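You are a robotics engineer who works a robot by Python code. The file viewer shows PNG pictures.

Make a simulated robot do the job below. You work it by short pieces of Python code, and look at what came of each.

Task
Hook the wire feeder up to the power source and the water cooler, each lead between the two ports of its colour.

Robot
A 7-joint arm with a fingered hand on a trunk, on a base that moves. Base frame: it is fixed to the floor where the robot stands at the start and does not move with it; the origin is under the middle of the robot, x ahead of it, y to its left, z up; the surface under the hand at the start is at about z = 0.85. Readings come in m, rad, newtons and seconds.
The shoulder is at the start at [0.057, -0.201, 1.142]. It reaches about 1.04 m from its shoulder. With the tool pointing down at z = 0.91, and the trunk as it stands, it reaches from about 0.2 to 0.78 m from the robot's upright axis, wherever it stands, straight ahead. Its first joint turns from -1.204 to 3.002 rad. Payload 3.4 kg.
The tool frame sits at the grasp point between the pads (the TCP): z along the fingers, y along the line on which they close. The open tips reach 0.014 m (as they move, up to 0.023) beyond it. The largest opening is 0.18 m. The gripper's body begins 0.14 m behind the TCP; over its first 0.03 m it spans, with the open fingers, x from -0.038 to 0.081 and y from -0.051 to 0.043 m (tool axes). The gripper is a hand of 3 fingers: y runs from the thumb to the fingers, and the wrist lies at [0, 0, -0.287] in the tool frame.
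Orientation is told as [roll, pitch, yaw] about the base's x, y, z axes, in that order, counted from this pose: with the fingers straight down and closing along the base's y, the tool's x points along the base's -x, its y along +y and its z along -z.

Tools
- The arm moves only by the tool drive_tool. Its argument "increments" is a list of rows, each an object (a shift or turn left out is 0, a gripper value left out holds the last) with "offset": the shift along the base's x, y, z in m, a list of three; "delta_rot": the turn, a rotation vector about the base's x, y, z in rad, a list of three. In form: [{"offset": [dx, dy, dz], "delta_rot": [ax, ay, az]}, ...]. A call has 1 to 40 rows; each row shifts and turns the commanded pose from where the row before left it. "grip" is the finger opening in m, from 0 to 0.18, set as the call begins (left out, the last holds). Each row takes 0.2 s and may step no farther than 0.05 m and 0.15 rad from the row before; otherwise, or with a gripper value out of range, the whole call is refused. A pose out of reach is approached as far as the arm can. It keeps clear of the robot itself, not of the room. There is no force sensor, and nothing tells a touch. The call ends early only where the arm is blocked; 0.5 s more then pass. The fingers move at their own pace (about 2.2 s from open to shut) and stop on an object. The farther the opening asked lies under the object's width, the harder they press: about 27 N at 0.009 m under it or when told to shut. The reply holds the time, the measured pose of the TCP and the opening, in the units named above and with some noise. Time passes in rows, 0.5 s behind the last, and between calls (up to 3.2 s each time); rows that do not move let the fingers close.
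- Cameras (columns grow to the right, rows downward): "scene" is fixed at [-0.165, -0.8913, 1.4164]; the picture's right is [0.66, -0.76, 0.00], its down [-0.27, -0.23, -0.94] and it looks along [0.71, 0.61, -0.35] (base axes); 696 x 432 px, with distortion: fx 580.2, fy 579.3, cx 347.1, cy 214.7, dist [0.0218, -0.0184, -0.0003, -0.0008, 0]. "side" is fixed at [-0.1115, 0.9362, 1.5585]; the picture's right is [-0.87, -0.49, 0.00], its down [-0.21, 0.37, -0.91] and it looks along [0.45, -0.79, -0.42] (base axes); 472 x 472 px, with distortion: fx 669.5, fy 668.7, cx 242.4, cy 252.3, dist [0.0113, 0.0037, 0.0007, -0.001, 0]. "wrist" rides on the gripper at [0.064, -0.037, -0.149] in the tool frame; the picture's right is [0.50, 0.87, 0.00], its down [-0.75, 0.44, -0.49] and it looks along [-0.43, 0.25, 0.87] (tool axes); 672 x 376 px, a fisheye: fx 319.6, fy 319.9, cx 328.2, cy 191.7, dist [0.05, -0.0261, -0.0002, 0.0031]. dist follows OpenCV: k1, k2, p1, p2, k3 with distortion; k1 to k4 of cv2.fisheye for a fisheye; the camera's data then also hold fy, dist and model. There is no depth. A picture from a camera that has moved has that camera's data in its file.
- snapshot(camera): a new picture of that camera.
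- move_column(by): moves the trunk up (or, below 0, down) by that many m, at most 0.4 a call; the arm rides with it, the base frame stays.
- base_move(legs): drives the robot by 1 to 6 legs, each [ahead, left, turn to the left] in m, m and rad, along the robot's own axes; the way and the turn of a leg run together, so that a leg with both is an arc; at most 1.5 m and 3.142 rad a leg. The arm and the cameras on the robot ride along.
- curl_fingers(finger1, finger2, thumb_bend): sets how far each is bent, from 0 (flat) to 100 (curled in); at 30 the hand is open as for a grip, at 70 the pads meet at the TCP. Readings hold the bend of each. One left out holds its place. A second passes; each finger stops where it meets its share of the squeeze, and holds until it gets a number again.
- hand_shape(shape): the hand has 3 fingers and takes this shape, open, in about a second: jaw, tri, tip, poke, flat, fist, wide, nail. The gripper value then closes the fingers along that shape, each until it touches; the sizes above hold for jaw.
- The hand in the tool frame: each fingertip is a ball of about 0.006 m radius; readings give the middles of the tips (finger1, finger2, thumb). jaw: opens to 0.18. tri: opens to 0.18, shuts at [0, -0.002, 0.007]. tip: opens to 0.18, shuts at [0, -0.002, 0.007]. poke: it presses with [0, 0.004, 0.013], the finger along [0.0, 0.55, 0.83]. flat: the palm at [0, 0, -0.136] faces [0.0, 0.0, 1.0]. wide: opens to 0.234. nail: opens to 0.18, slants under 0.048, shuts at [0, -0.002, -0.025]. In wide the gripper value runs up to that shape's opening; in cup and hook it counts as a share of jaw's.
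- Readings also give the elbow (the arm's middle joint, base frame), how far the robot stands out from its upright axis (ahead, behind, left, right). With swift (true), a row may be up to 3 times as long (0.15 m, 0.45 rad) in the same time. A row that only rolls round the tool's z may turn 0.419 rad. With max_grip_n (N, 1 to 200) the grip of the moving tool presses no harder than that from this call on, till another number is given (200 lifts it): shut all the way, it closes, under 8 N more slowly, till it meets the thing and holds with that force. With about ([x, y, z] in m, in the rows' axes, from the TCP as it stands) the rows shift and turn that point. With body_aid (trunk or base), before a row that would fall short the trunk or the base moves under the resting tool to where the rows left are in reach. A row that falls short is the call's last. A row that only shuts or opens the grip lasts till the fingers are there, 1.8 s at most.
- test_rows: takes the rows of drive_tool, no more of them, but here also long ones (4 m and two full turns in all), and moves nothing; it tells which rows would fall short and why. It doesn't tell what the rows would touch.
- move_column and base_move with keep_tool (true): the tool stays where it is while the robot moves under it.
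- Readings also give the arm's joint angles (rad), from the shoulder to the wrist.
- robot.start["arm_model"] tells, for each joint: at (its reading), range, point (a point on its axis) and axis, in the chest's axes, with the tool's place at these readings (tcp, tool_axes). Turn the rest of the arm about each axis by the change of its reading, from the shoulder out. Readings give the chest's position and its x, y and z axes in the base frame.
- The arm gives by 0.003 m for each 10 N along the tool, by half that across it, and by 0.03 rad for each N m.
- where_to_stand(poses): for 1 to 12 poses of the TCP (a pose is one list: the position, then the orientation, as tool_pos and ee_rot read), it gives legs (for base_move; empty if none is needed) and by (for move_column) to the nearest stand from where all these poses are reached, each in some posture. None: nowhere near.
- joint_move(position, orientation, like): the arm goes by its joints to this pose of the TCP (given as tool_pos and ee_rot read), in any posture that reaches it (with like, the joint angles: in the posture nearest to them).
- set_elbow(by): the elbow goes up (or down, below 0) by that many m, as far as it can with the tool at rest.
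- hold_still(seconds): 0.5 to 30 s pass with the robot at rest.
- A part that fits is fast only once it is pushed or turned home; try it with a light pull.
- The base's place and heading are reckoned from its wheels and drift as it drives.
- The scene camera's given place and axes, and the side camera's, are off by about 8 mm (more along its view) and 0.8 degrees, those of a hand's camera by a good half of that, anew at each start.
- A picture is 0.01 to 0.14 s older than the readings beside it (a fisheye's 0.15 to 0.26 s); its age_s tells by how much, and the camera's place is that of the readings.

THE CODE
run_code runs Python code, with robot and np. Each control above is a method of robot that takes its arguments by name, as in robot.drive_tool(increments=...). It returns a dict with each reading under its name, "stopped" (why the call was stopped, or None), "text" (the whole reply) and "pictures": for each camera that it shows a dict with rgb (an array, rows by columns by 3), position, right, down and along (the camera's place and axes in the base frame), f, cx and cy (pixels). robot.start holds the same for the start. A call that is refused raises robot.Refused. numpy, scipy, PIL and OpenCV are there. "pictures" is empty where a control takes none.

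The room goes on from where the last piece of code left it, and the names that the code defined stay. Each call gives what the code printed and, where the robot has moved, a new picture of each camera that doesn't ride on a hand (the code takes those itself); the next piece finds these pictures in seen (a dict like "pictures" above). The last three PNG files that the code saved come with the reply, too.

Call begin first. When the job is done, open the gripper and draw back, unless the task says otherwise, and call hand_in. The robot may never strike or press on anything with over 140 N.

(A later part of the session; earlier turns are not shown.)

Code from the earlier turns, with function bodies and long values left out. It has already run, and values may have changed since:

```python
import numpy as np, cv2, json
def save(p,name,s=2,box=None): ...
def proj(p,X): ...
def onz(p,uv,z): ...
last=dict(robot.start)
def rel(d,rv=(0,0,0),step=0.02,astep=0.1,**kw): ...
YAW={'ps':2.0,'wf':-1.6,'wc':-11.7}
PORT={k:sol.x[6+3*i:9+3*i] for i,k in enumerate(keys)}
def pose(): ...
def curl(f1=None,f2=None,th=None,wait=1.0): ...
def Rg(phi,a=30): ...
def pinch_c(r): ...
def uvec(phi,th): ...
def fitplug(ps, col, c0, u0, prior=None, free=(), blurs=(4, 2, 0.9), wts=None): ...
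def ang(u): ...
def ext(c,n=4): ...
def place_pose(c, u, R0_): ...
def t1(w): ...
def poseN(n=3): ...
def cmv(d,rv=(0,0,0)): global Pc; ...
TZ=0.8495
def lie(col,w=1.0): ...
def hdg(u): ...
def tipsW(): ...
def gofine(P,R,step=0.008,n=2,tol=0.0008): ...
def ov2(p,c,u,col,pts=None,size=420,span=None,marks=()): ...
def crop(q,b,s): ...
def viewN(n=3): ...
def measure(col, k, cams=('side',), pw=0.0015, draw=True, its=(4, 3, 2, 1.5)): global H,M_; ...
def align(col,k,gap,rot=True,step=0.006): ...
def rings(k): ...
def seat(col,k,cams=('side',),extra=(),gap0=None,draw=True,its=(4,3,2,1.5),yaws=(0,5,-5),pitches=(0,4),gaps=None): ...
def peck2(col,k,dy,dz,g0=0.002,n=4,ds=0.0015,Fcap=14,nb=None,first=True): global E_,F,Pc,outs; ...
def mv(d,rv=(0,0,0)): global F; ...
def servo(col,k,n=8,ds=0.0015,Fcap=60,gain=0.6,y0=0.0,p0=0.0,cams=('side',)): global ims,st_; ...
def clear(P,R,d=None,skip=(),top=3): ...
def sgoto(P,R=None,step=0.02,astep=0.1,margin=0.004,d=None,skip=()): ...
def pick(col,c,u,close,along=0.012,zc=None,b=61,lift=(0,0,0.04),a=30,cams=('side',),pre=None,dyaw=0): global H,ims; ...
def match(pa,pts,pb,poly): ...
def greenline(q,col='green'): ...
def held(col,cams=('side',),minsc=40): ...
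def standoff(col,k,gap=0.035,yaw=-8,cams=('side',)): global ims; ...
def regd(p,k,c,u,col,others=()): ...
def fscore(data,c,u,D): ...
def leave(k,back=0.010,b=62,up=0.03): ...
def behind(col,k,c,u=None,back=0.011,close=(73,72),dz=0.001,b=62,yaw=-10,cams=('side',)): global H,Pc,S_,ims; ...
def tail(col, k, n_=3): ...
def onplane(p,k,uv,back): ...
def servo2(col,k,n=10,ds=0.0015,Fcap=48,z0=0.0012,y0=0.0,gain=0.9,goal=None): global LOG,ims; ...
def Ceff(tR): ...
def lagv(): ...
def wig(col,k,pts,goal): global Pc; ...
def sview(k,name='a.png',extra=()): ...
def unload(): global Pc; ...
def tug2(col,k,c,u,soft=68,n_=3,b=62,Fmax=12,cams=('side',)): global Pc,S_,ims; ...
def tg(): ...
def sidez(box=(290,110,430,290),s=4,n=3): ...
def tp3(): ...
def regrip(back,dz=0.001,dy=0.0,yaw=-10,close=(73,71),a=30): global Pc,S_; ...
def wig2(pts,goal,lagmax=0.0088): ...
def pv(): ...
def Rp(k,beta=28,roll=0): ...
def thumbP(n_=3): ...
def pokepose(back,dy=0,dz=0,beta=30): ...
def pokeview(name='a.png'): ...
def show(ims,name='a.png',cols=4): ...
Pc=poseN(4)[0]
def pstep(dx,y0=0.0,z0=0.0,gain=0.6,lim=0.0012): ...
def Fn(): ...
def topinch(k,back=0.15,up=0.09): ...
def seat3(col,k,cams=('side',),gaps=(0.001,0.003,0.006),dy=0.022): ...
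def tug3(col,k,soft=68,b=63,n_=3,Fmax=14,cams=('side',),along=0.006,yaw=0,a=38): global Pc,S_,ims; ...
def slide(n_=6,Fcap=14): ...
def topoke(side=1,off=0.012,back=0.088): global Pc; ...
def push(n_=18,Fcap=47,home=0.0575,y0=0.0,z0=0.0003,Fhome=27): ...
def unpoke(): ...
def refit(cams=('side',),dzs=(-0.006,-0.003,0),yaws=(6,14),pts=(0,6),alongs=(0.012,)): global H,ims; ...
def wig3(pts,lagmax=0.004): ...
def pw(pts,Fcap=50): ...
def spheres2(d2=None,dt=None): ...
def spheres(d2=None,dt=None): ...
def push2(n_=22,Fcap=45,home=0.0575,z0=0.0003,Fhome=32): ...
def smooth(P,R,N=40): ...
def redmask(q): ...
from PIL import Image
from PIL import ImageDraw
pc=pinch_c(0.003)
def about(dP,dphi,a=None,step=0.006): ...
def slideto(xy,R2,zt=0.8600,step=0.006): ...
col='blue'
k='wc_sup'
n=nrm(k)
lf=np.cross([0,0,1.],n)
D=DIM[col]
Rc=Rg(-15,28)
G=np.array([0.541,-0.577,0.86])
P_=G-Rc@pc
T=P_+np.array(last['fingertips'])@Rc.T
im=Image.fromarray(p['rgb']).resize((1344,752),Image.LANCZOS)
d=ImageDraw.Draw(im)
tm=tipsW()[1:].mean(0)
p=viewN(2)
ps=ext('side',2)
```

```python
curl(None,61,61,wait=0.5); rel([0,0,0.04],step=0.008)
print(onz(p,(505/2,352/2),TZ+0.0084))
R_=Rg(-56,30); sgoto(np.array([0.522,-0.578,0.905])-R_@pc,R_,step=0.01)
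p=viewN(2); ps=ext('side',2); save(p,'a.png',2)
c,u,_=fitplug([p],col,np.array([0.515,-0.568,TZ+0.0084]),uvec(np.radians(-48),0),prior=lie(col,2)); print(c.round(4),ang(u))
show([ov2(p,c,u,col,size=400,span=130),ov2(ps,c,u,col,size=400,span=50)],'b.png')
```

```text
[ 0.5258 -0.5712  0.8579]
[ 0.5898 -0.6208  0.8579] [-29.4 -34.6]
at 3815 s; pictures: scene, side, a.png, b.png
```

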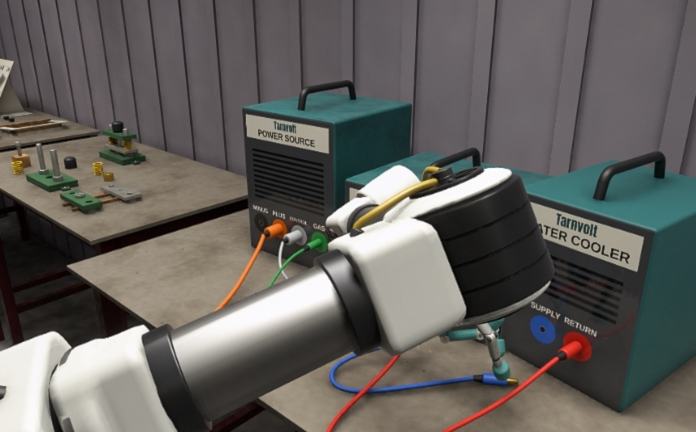

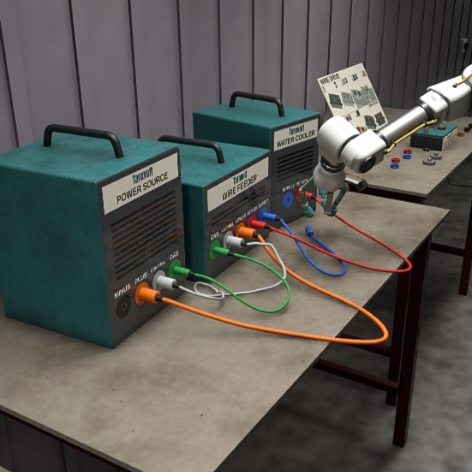

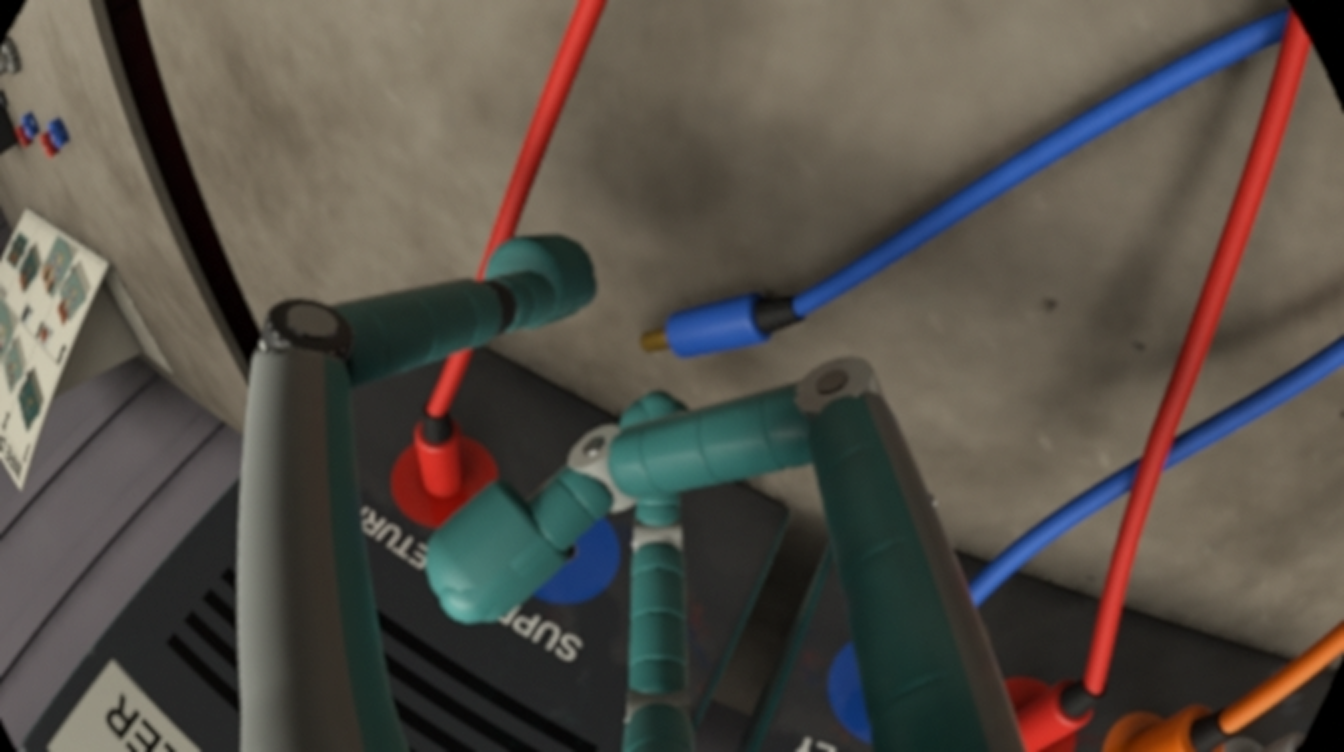

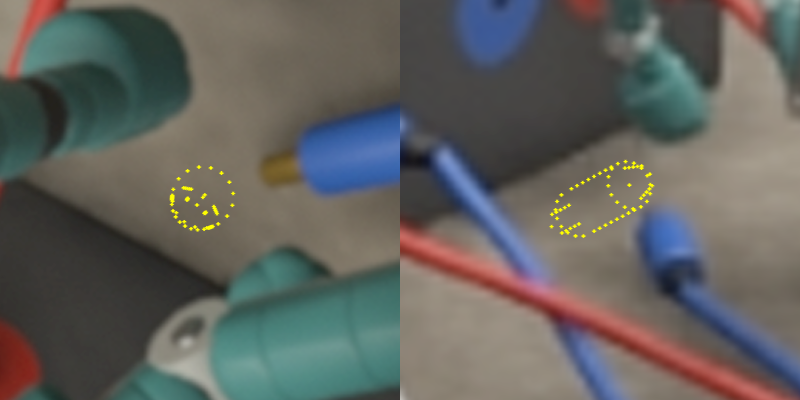

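```python
c0=onz(p,(762/2,319/2),TZ+0.0084); t0=onz(p,(648/2,342/2),TZ+0.0084); u0=(t0-c0)/np.linalg.norm(t0-c0); print(c0,t0,ang(u0))
c,u,_=fitplug([p],col,c0,u0,prior=lie(col,2)); print(c.round(4),ang(u))
show([ov2(p,c,u,col,size=400,span=130),ov2(ps,c,u,col,size=400,span=50)],'b.png')
```

```text
[ 0.544  -0.5555  0.8579] [ 0.5722 -0.5993  0.8579] [-57.2   0. ]
[ 0.5423 -0.5548  0.8579] [-57.1   1.2]
at 3815 s; pictures: b.png
```

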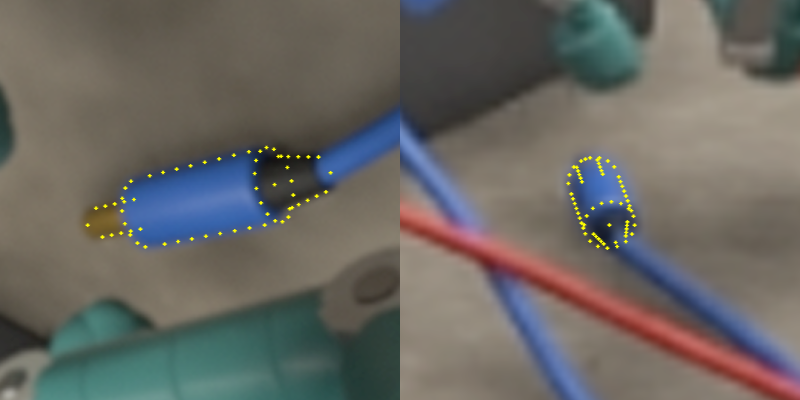

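```python
R_=Rg(hdg(u)-8,32); P_=c+0.0105*u+[0,0,0.002]-R_@pinch_c(D['r']); print(clear(P_,R_),t1([(P_+[0,0,0.04],R_),(P_,R_)]))
p,c,u=pick(col,c,u,(73,72),along=0.0105,pre=(66,66),b=62,dyaw=-8,lift=(-0.005,-0.005,0.045),a=32)
```

```text
[(0.0336, 'f2u', 'wf_sup'), (0.0342, 'f2u', 'wf'), (0.042, 'f2m', 'wf')] every row is in reach
near fit [-2.5 -0.8  0. ] [-56.7   0.8]
tips [[0.5675, -0.56, 0.8627], [0.5287, -0.5784, 0.8621]]
closed [[-9.0, 10.0, 7.0], [-1.0, -13.0, 10.0]] [100.0, 67.0, 68.0]
mask fit [ 0.5405 -0.5659  0.8916] [-47.6   7.6]
0 0 60 [ 0.5404 -0.5653  0.891 ] [-48.4   9.6]
0 6 60 [ 0.5411 -0.5658  0.8901] [-48.6  10.2]
0 -6 83 [ 0.5336 -0.5607  0.8979] [-47.1   5.7]
score 83 c [ 0.5336 -0.5607  0.8979] ang [-47.1   5.7] hand [5.7 1.1 4.7] [-0.894 -0.157  0.421] tips [[-9.0, 10.0, 7.0], [-1.0, -13.0, 10.0]] [100.0, 67.0, 68.0]
along 0.0115
at 3830 s; pictures: scene, side, a.png, b.png
```

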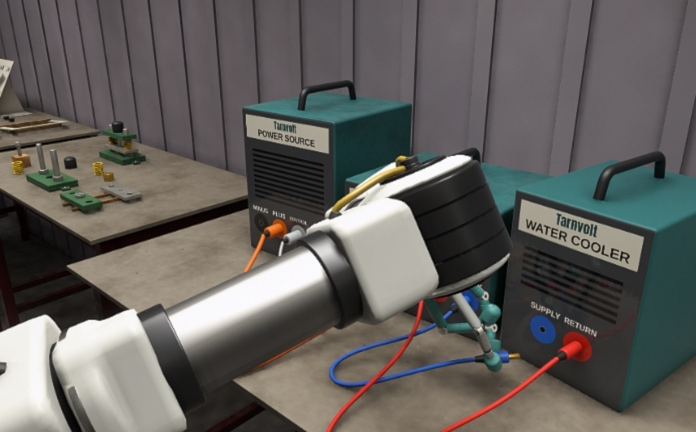

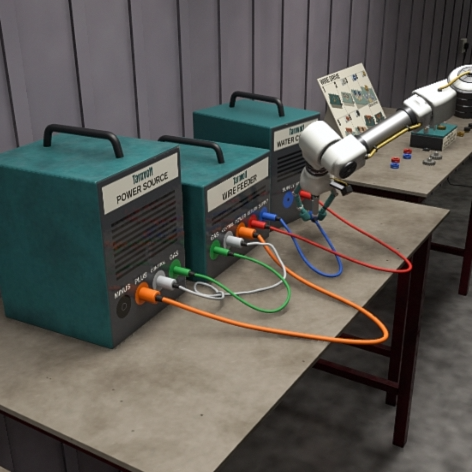

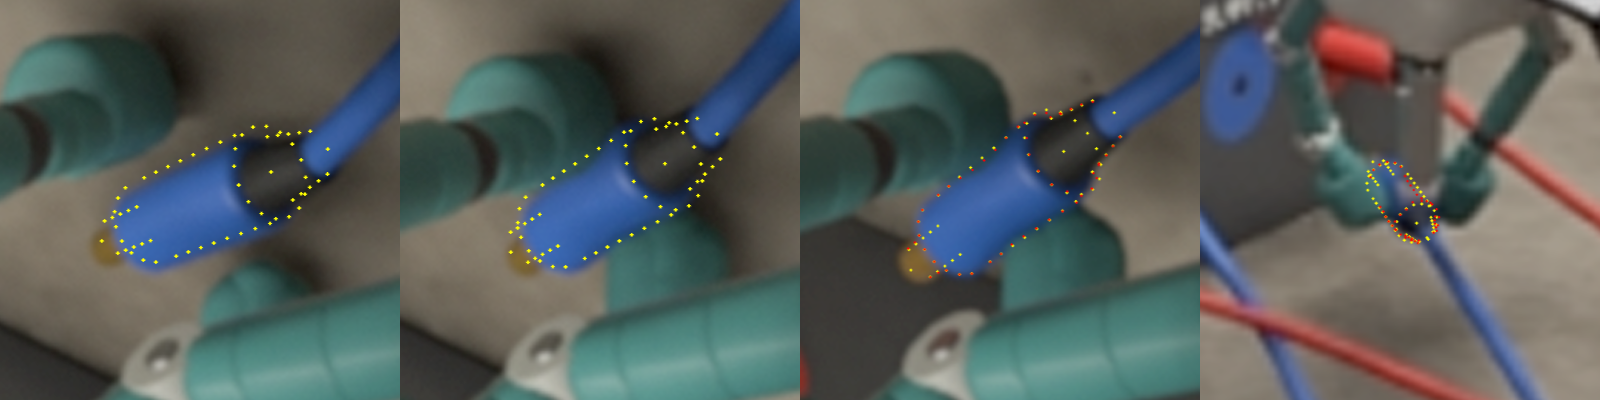

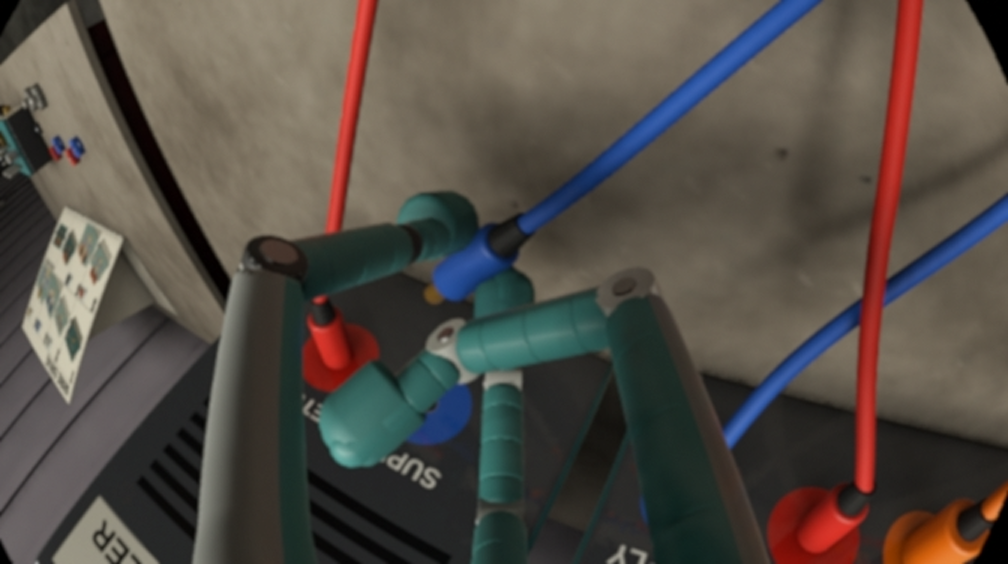

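```python
R_=Rg(YAW['wc']-16,31); m=np.array(last['fingertips'][1:]).mean(0)
G=PORT[k]-n*(D['L']+D['pL']-0.012+0.035)+[0,0,0.003]
print(clear(G-R_@m,R_)); sgoto(G-R_@m,R_,step=0.006,astep=0.06)
p,c,u=refit(cams=('side',),dzs=(-0.003,0.001),yaws=(16,),pts=(0,4),alongs=(0.012,))
T=tipsW()[1:]-c; lfu=np.cross([0,0,1],u); print('along',(T@u).round(4),'lat',(T@lfu).round(4),'z',T[:,2].round(4))
```

```text
[(0.0348, 'thc', 'wc_ret'), (0.042, 'thk', 'wc_ret'), (0.0601, 'f2c', 'wc_ret')]
goto err [0.0008 0.0021 0.0021] 0.004 None
76 [-13.5   2.6  -0.9] [-10.9   6.2]
74 [-12.9   2.6  -1.5] [-11.    6.2]
74 [-13.4   2.6  -0.9] [-10.9   6.2]
73 [-13.3   2.6  -1. ] [-10.9   6.2]
(array([0.0071, 0.0011, 0.0023]), array([-0.8953, -0.1941,  0.4009]))
along [0.0149 0.0125] lat [ 0.0125 -0.0124] z [0.0009 0.0008]
at 3833 s; pictures: scene, side, a.png
```

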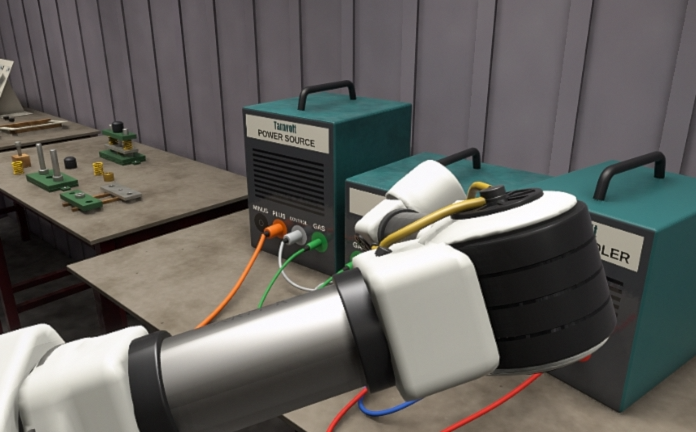

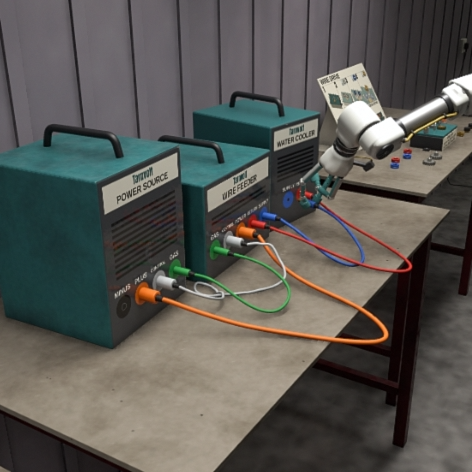

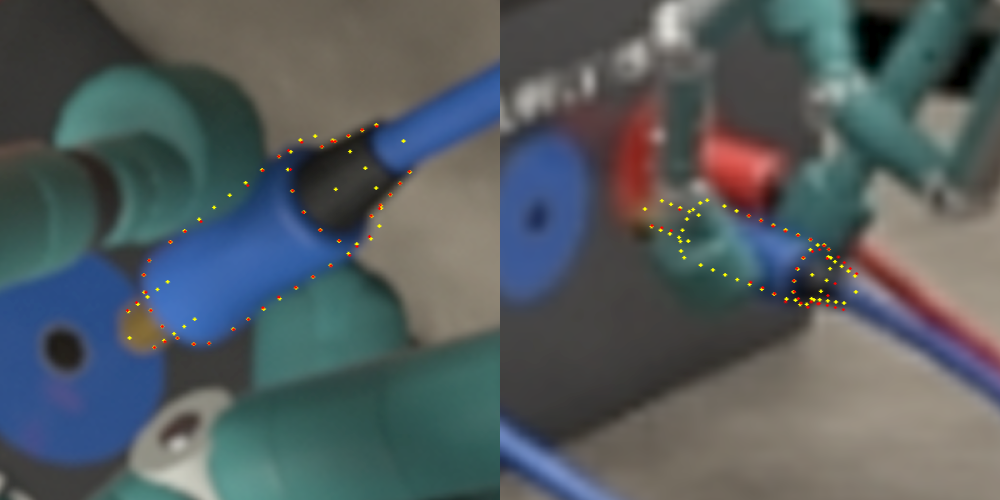

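```python
P_,R_=place_pose(PORT[k]-n*(D['L']+D['pL']+0.022),n,pose()[1]); sgoto(P_,R_,step=0.005,astep=0.05)
ims=[]; measure(col,k); align(col,k,0.012); measure(col,k); align(col,k,0.007); measure(col,k); measure(col,k); show(ims); print(clear(*pose()))
ps=ext('side',6); show([ov2(regd(ps,k,M_['c'],M_['u'],col,('wc_ret',)),M_['c'],M_['u'],col,size=900,span=45,marks=rings(k)),crop(ps,proj(ps,M_['c']+0.02*M_['u']),45) if False else ov2(M_['p'],M_['c'],M_['u'],col,size=900,span=110,marks=rings(k))],'b.png')
```

```text
gap 22.5 dy -0.2 dz 1.1 yaw 0.2 pitch 1.6 | hand [7.  1.2 2.9] off [0.5 0.5 0.7] [([-0.1, 1.4], 35), ([-0.3, 0.2], 0)]
gap 10.8 dy 0.2 dz -0.1 yaw 0.5 pitch 0.1 | hand [7.2 1.2 2.9] off [ 0.5 -0.5  0.7] [([-1.4, 0.6], 30), ([-0.3, 0.2], 0)]
gap 7.4 dy 0.0 dz 0.8 yaw 0.0 pitch -0.0 | hand [7.2 1.2 3.1] off [-0.5 -0.5 -0.6] [([0.1, -1.3], 26), ([-0.3, 0.2], 0)]
gap 7.2 dy -0.2 dz 0.8 yaw -0.1 pitch 0.1 | hand [7.1 1.3 3.2] off [-0.5 -0.3 -0.6] [([0.2, -1.2], 25), ([-0.3, 0.2], 0)]
[(0.0223, 'thc', 'wc_ret'), (0.0255, 'thk', 'wc_ret'), (0.0282, 'f2k', 'wc')]
at 3838 s; pictures: scene, side, a.png, b.png
```

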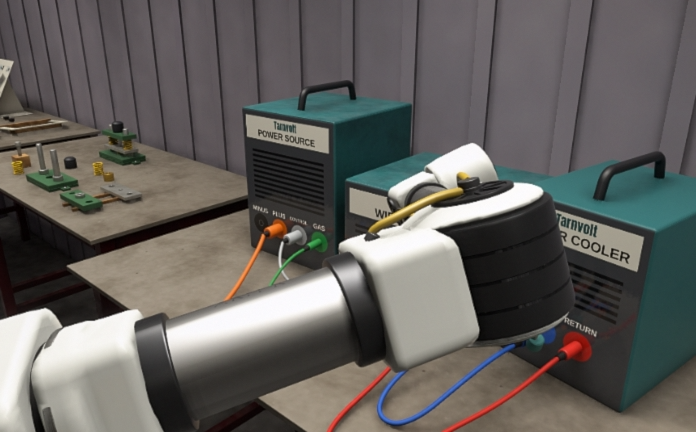

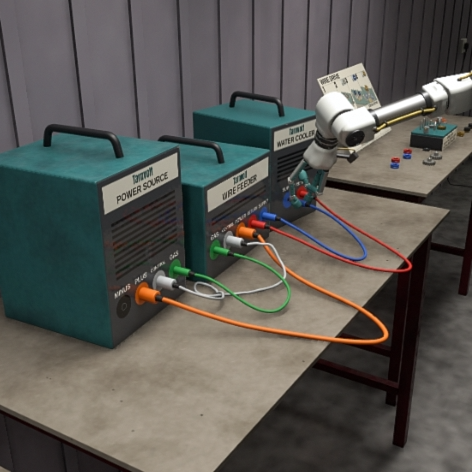

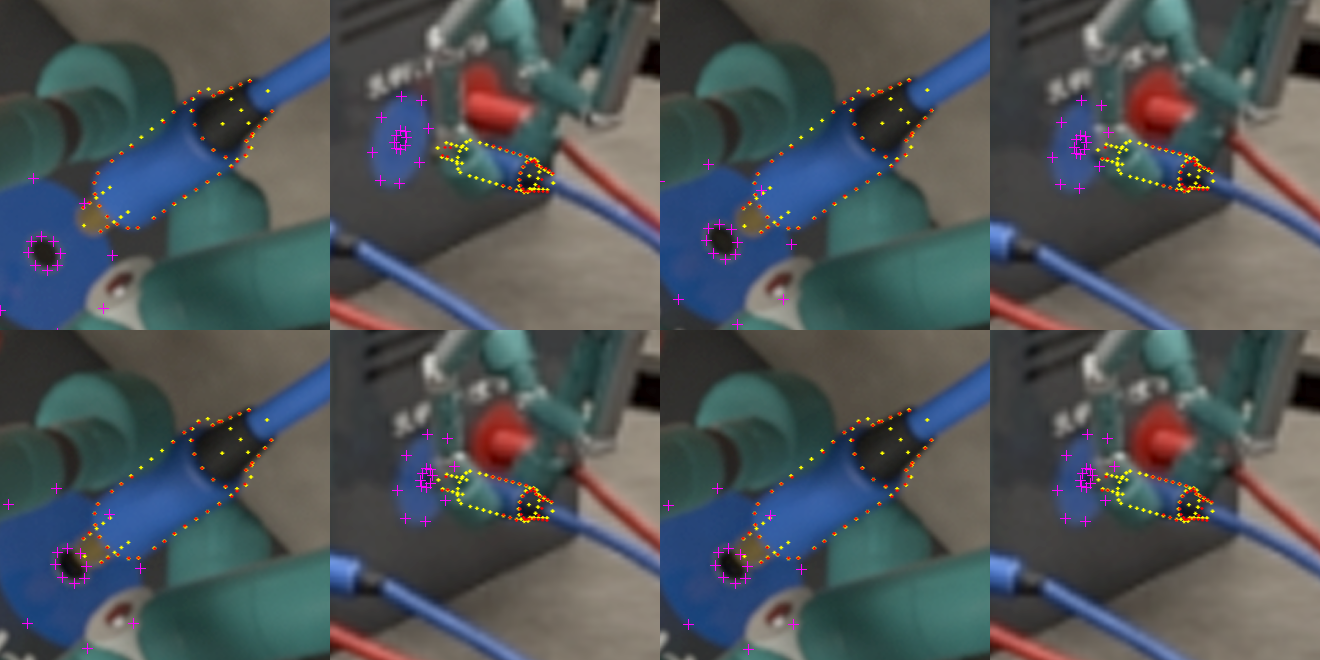

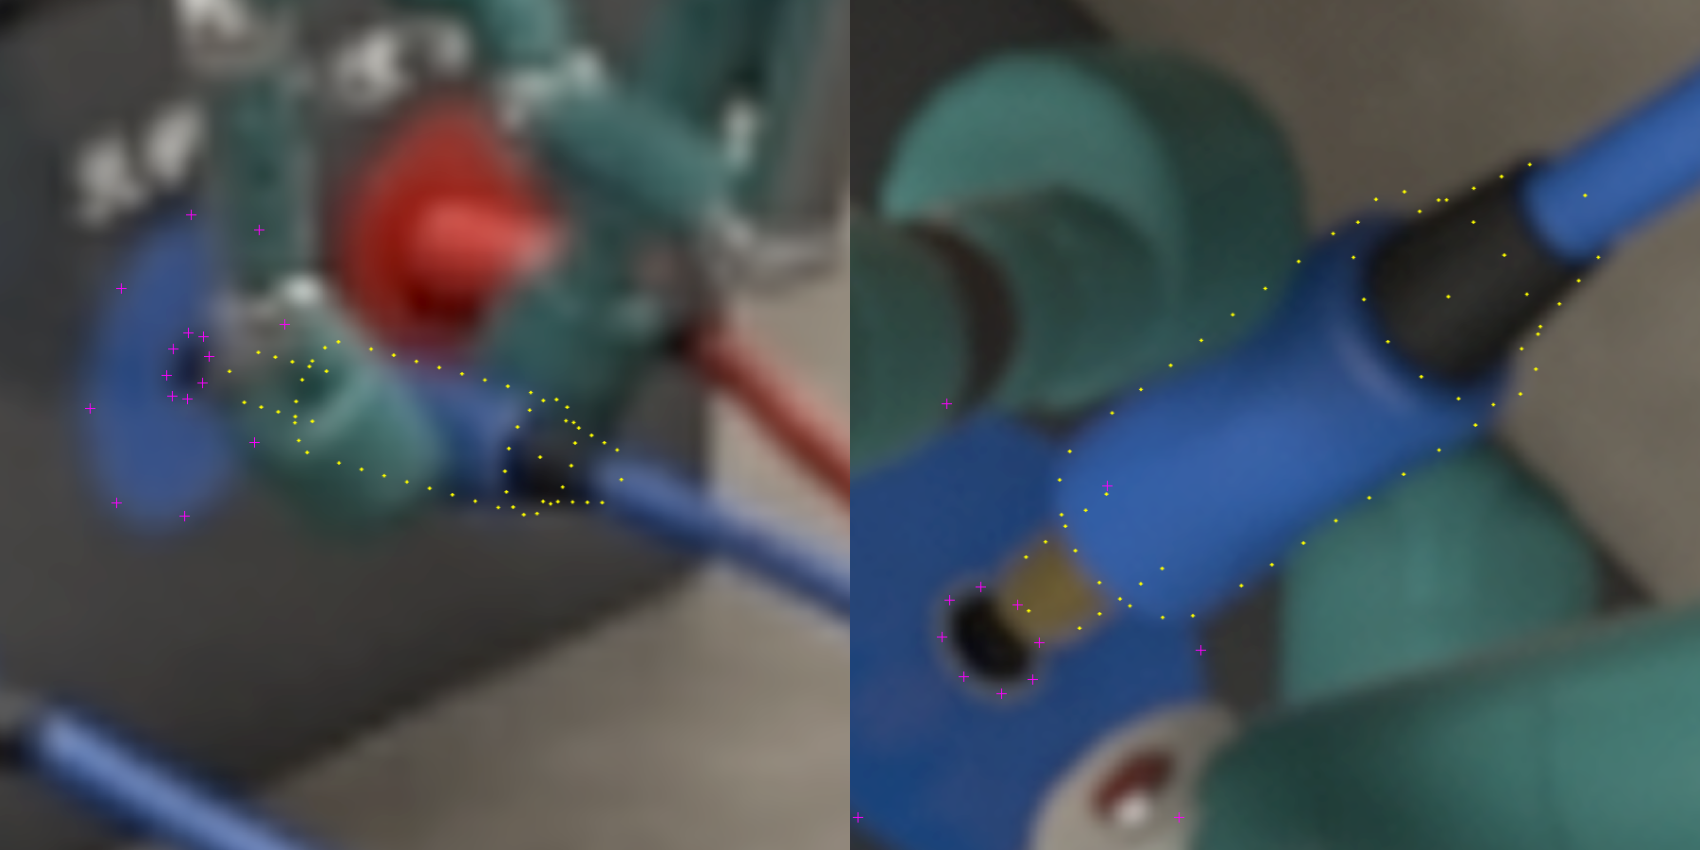

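```python
peck2(col,k,0,0.0019,g0=0.0045,n=3,ds=0.001,Fcap=10)
```

```text
cmd 0.0 moved 0.0 F [-1. -1. -1.] [[-9, 10, 7], [-1, -13, 10]] ([-1.3, -1.3], 23)
cmd 1.0 moved -0.3 F [ 7. -8.  3.] [[-9, 10, 7], [-1, -13, 10]] ([0.6, -1.6], 23)
cmd 2.0 moved 1.8 F [ -2. -11.  -1.] [[-9, 10, 7], [-1, -13, 10]] ([0.3, 1.4], 20)
cmd 3.0 moved 3.0 F [-2. -5. -3.] [[-9, 10, 7], [-1, -13, 10]] ([-1.4, 1.4], 22)
at 3842 s; pictures: scene, side, a.png
```

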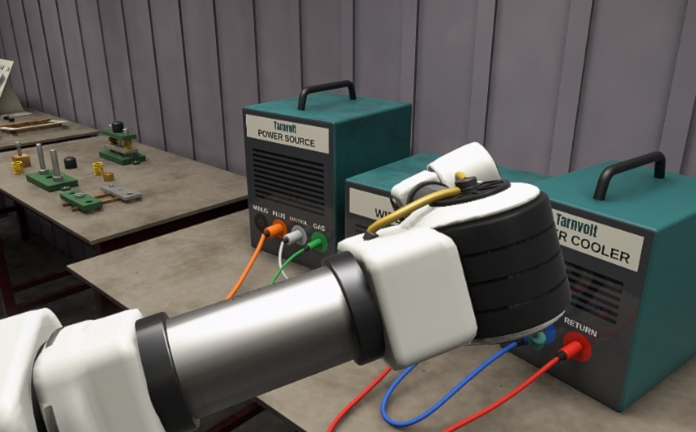

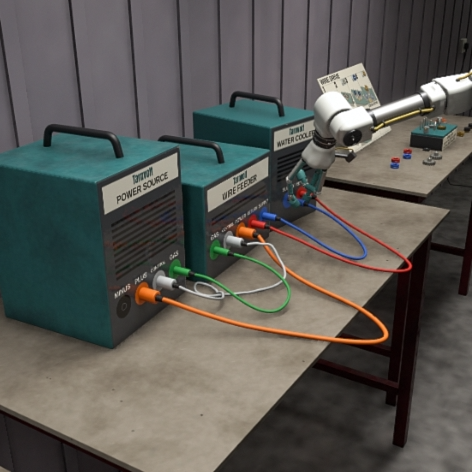

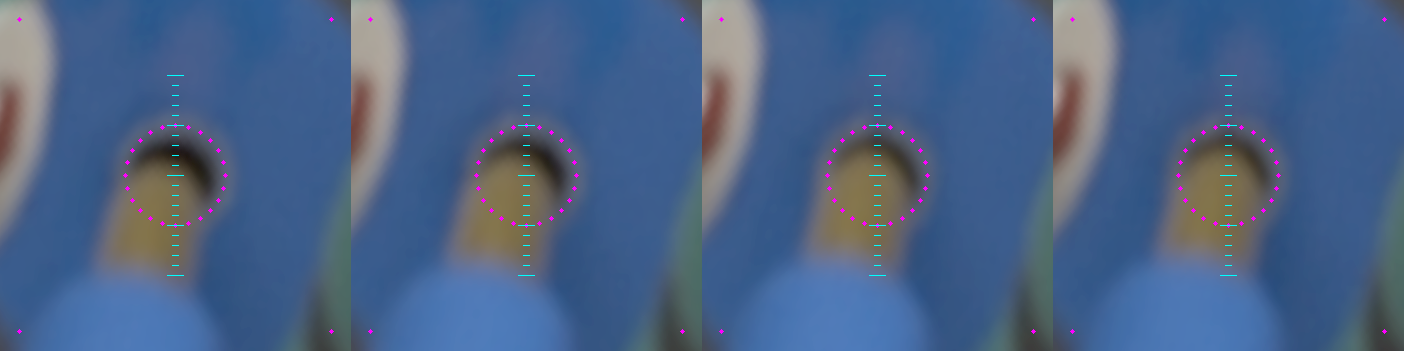

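```python
cmv(-lf*0.0005+np.array([0,0,0.0005]))
peck2(col,k,0,0,n=3,ds=0.001,Fcap=10,first=False); print(clear(*pose()))
```

```text
cmd 0.0 moved -0.0 F [3. 8. 1.] [[-9, 10, 7], [-1, -13, 10]] ([-2.9, -1.4], 18)
cmd 1.0 moved 0.7 F [ 2. -4.  5.] [[-9, 10, 7], [-1, -13, 10]] ([-0.4, -1.3], 19)
cmd 2.0 moved 1.8 F [ 2. -7. 10.] [[-9, 10, 7], [-1, -13, 10]] ([0.2, -1.0], 18)
cmd 3.0 moved 2.8 F [2. 0. 4.] [[-9, 10, 7], [-1, -13, 10]] ([-0.8, -1.0], -14)
[(0.0189, 'f2k', 'wc'), (0.0211, 'f2c', 'wc'), (0.0217, 'thc', 'wc_ret')]
at 3846 s; pictures: scene, side, a.png
```

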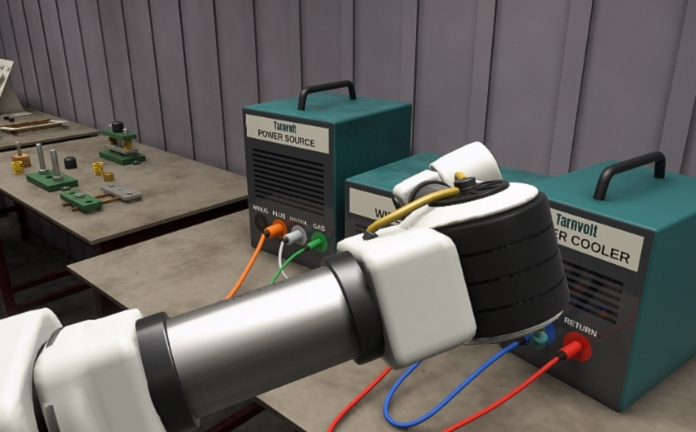

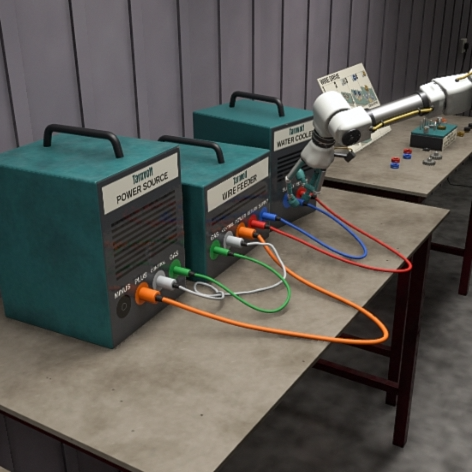

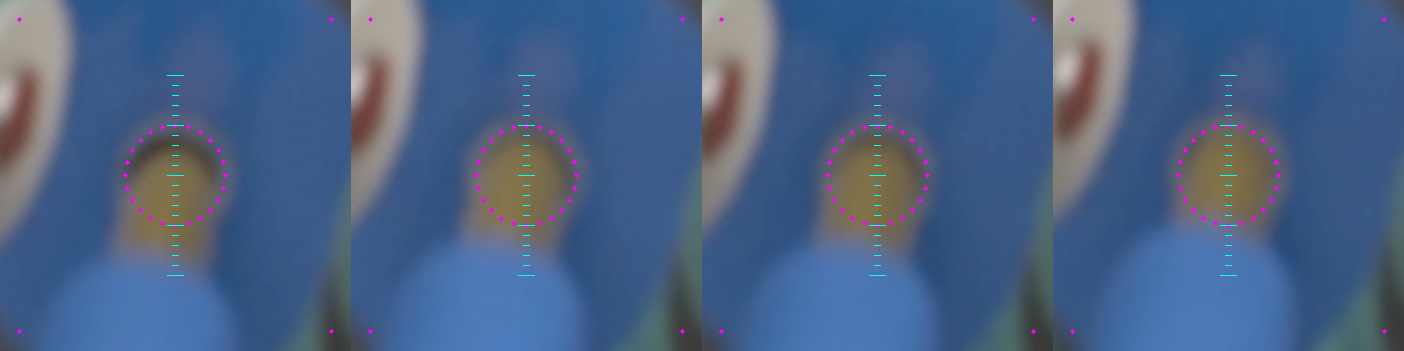

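```python
ims=[]; measure(col,k); S_=(M_['c'],M_['u']); slide(5); measure(col,k); show(ims)
```

```text
gap -1.2 dy -0.6 dz 2.1 yaw -0.2 pitch 0.6 | hand [7.3 1.2 2.8] off [-0.2 -0.9 -0.2] [([-0.8, -1.1], -14), ([-0.3, 0.2], 0)]
d [2.2 1.8 0.1] F [ -3. -13.   4.] [[-9, 10, 7], [-1, -13, 10]] [[36.8, 13.4, 0.8], [39.4, -11.7, 1.2]] [(0.0172, 'f2k', 'wc')]
d [ 1.4 -1.   1.2] F [-3. -8. -1.] [[-9, 10, 6], [-1, -13, 10]] [[36.1, 11.9, 3.3], [37.8, -12.3, 2.4]] [(0.0164, 'f2k', 'wc')]
d [ 0.2 -0.4 -1. ] F [ 6. -8.  4.] [[-9, 10, 6], [-1, -13, 10]] [[35.8, 11.6, 2.2], [37.5, -12.7, 1.4]] [(0.0162, 'f2k', 'wc')]
d [ 0.8  0.8 -0.1] F [ 10. -15.   6.] [[-9, 10, 6], [-1, -13, 10]] [[35.2, 12.5, 2.1], [36.9, -11.8, 1.2]] [(0.0154, 'f2k', 'wc')]
d [ 2.  -0.8 -0.2] F [  7. -12.   6.] [[-8, 10, 6], [-1, -13, 10]] [[33.8, 12.1, 1.3], [34.8, -12.2, 1.1]] [(0.0135, 'f2k', 'wc')]
gap -6.9 dy -0.2 dz 3.0 yaw -0.9 pitch 2.0 | hand [8.4 1.5 3.1] off [-0.4 -0.2 -0.4] [([0.2, -0.9], -16), ([-0.3, 0.2], 0)]
at 3853 s; pictures: scene, side, a.png
```

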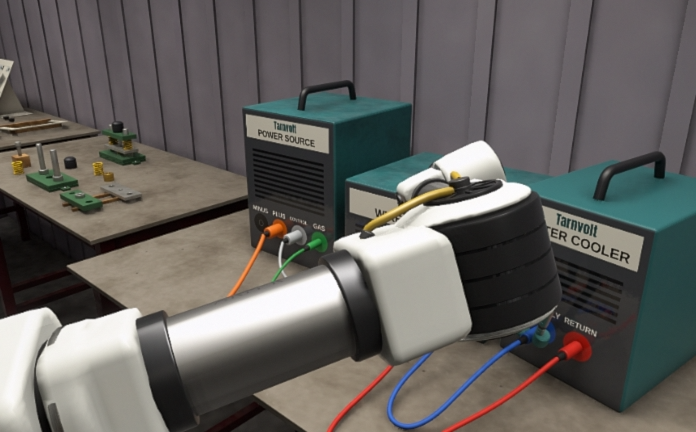

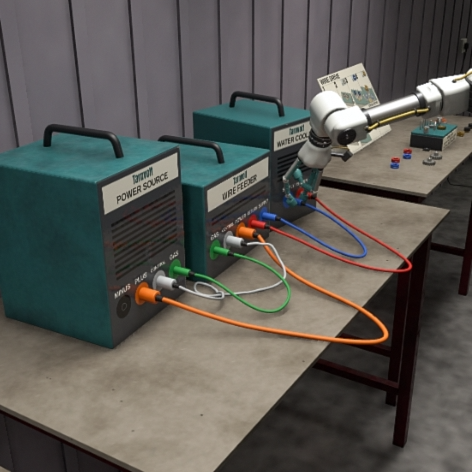

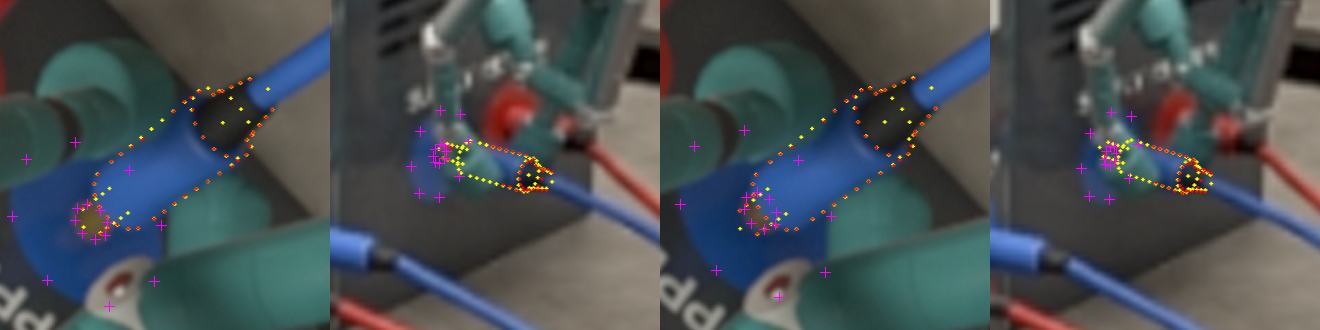

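```python
ims=[]; S_=(M_['c'],M_['u']); slide(3); measure(col,k); show(ims)
```

```text
d [ 0.2 -0.3 -0.1] F [ 15. -11.   7.] [[-8, 10, 6], [-1, -13, 10]] [[33.5, 11.8, 1.2], [34.6, -12.5, 1.0]] [(0.0132, 'f2k', 'wc')]
gap -7.2 dy -0.4 dz 3.0 yaw -1.0 pitch 2.0 | hand [8.5 1.6 3.2] off [-0.6 -0.4 -0.6] [([0.3, -1.4], -17), ([-0.3, 0.2], 0)]
at 3855 s; pictures: scene, side, a.png
```

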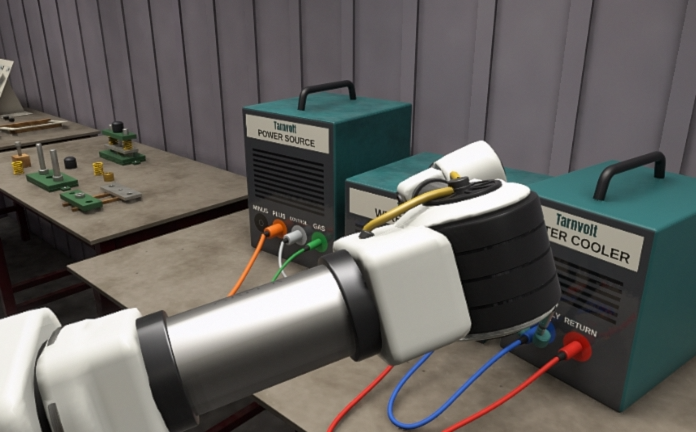

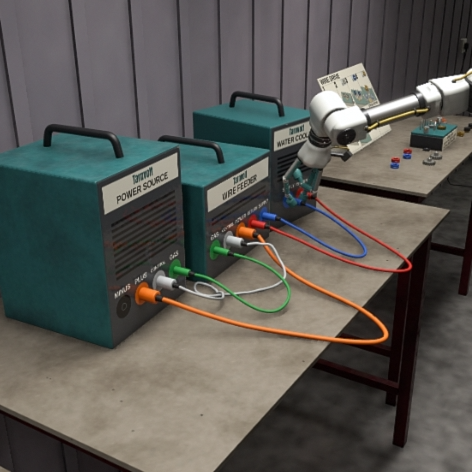

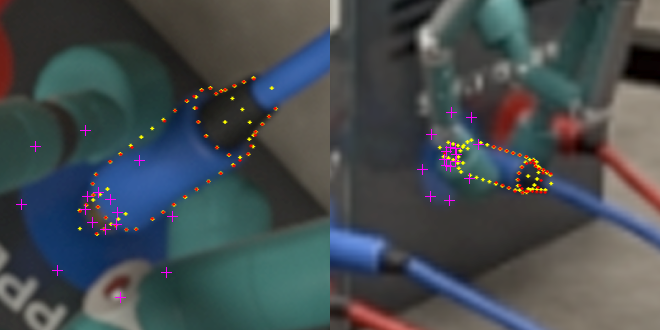

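```python
wig3([(0,0.001,-0.0007),(0.0005,0,-0.0007),(0.0005,0.0007,0.0007),(0.0005,-0.001,0.0007),(0.0005,0,-0.001)],lagmax=0.004)
ims=[]; measure(col,k); show(ims)
```

```text
lag [1.8 0.2 2.5] [[-8, 10, 6], [-1, -13, 10]] [[32.7, 11.4, -1.1], [33.7, -12.9, -1.3]] mid [33.2 -0.8 -1.2] (0.0123, 'f2k', 'wc')
lag [ 1.  -0.1  1.3] [[-8, 10, 6], [-1, -13, 10]] [[31.4, 11.7, -0.6], [32.5, -12.5, -0.8]] mid [32.  -0.4 -0.7] (0.0111, 'f2k', 'wc')
lag [ 0.3 -1.   1.3] [[-8, 10, 6], [-1, -13, 10]] [[30.2, 13.2, 0.2], [31.3, -11.0, -0.0]] mid [30.8  1.1  0.1] (0.0099, 'f2k', 'wc')
lag [ 1.7 -1.4  1.5] [[-8, 10, 6], [-1, -13, 10]] [[31.2, 12.7, 0.7], [32.2, -11.6, 0.5]] mid [31.7  0.5  0.6] (0.0108, 'f2k', 'wc')
lag [ 1.  -0.4  0.8] [[-8, 10, 6], [-1, -13, 10]] [[29.9, 11.7, 0.4], [31.0, -12.6, 0.1]] mid [30.4 -0.5  0.2] (0.0097, 'f2k', 'wc')
gap -9.5 dy -0.5 dz 3.1 yaw -1.4 pitch 3.4 | hand [8.9 1.6 2.7] off [ 0.  -0.9  0.1] [([-1.2, -0.7], -17), ([-0.3, 0.2], 0)]
at 3860 s; pictures: scene, side, a.png
```

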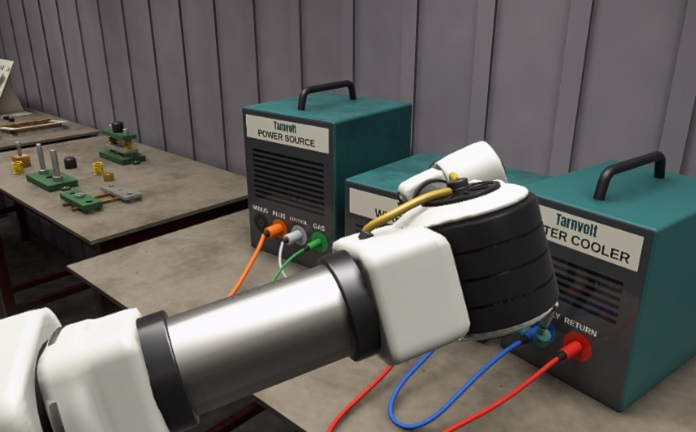

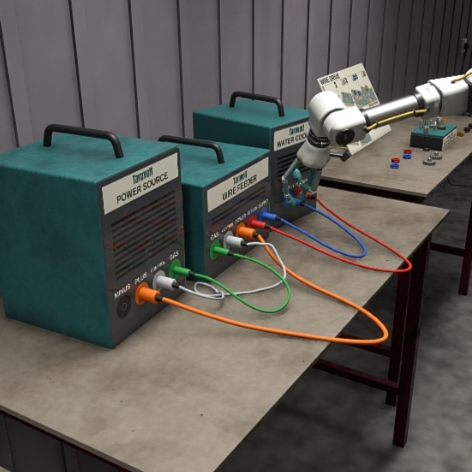

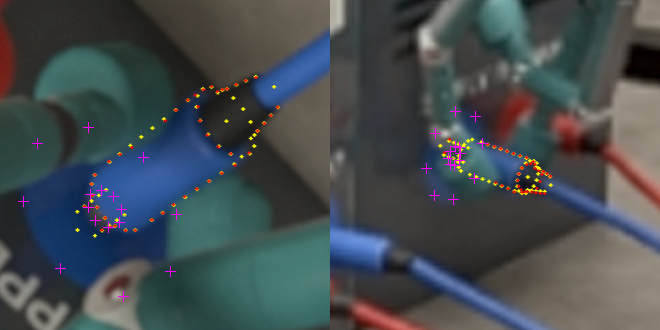

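```python
wig3([(0.001,0.0003,0.0003),(0.001,0,-0.0003)],lagmax=0.0035)
ims=[]; measure(col,k)
tp=poseN(3)[0]; rel((tp-Pc)*np.array([0.6,1,1]),step=0.004); print(last['bend'])
curl(None,64,64,wait=0.5); print(tg(),tp3(),clear(*pose(),top=1))
p=viewN(2); ims.append(ov2(p,M_['c'],M_['u'],col,size=330,span=130)); ims.append(ov2(ext('side',3),M_['c'],M_['u'],col,size=330,span=60)); show(ims)
```

```text
lag [ 2.  -0.1  1.1] [[-8, 10, 6], [-1, -13, 10]] [[30.0, 11.7, 0.4], [31.0, -12.6, 0.1]] mid [30.5 -0.5  0.2] (0.0097, 'f2k', 'wc')
lag [ 1.7 -0.8 -0.1] [[-8, 10, 6], [-1, -13, 10]] [[28.6, 12.4, 1.3], [29.7, -11.9, 1.1]] mid [29.2  0.2  1.2] (0.0083, 'f2k', 'wc')
gap -10.3 dy -0.5 dz 2.7 yaw -1.6 pitch 2.7 | hand [9.2 1.8 2.8] off [ 0.5 -0.3  0.5] [([-1.1, 0.6], -18), ([-0.3, 0.2], 0)]
[100.0, 68.0, 68.0]
(np.float64(35.8), [[-17, 11, 7], [0, -20, 8]]) [[19.0, 17.6, 2.3], [28.6, -16.9, 3.2]] [(0.0018, 'f2k', 'wc')]
at 3865 s; pictures: scene, side, a.png
```

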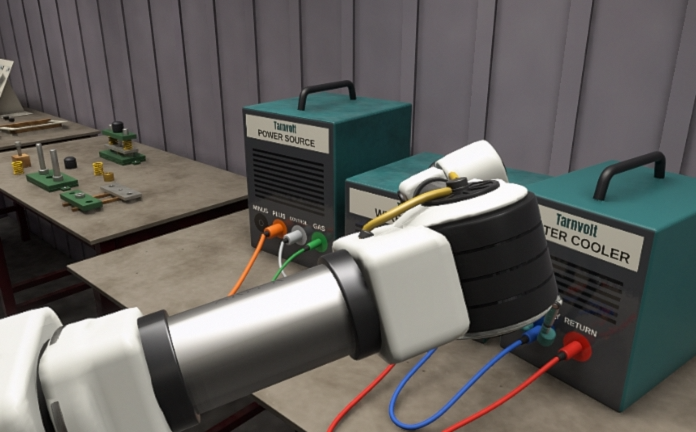

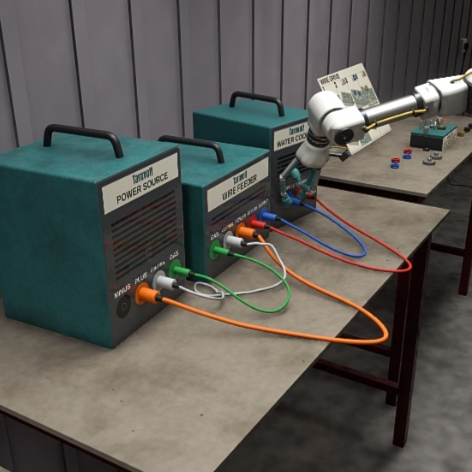

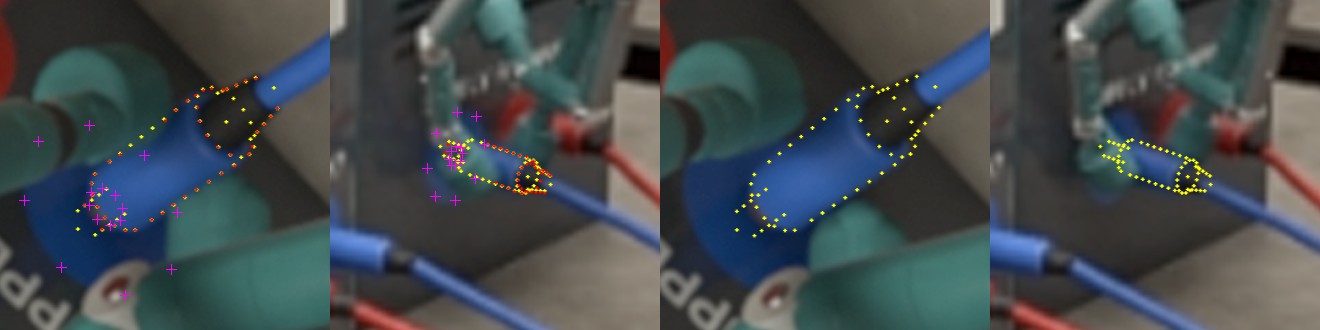

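```python
rel(-n*0.006+[0,0,0.014],step=0.003); rel(-n*0.014+[0,0,0.016],step=0.005); curl(None,62,62,wait=0.5)
r_=seat(col,k,gap0=0.007)
```

```text
wc_sup body to face 7.8 mm, yaw -1.3 pitch 1.9 score 87 [(87, np.float64(7.8)), (87, np.float64(7.8)), (86, np.float64(7.8)), (87, np.float64(7.9)), (87, np.float64(7.7)), (87, np.float64(7.7))] [([-1.1, 1.2], -13), ([-0.3, 0.2], 0)]
at 3870 s; pictures: scene, side, a.png
```

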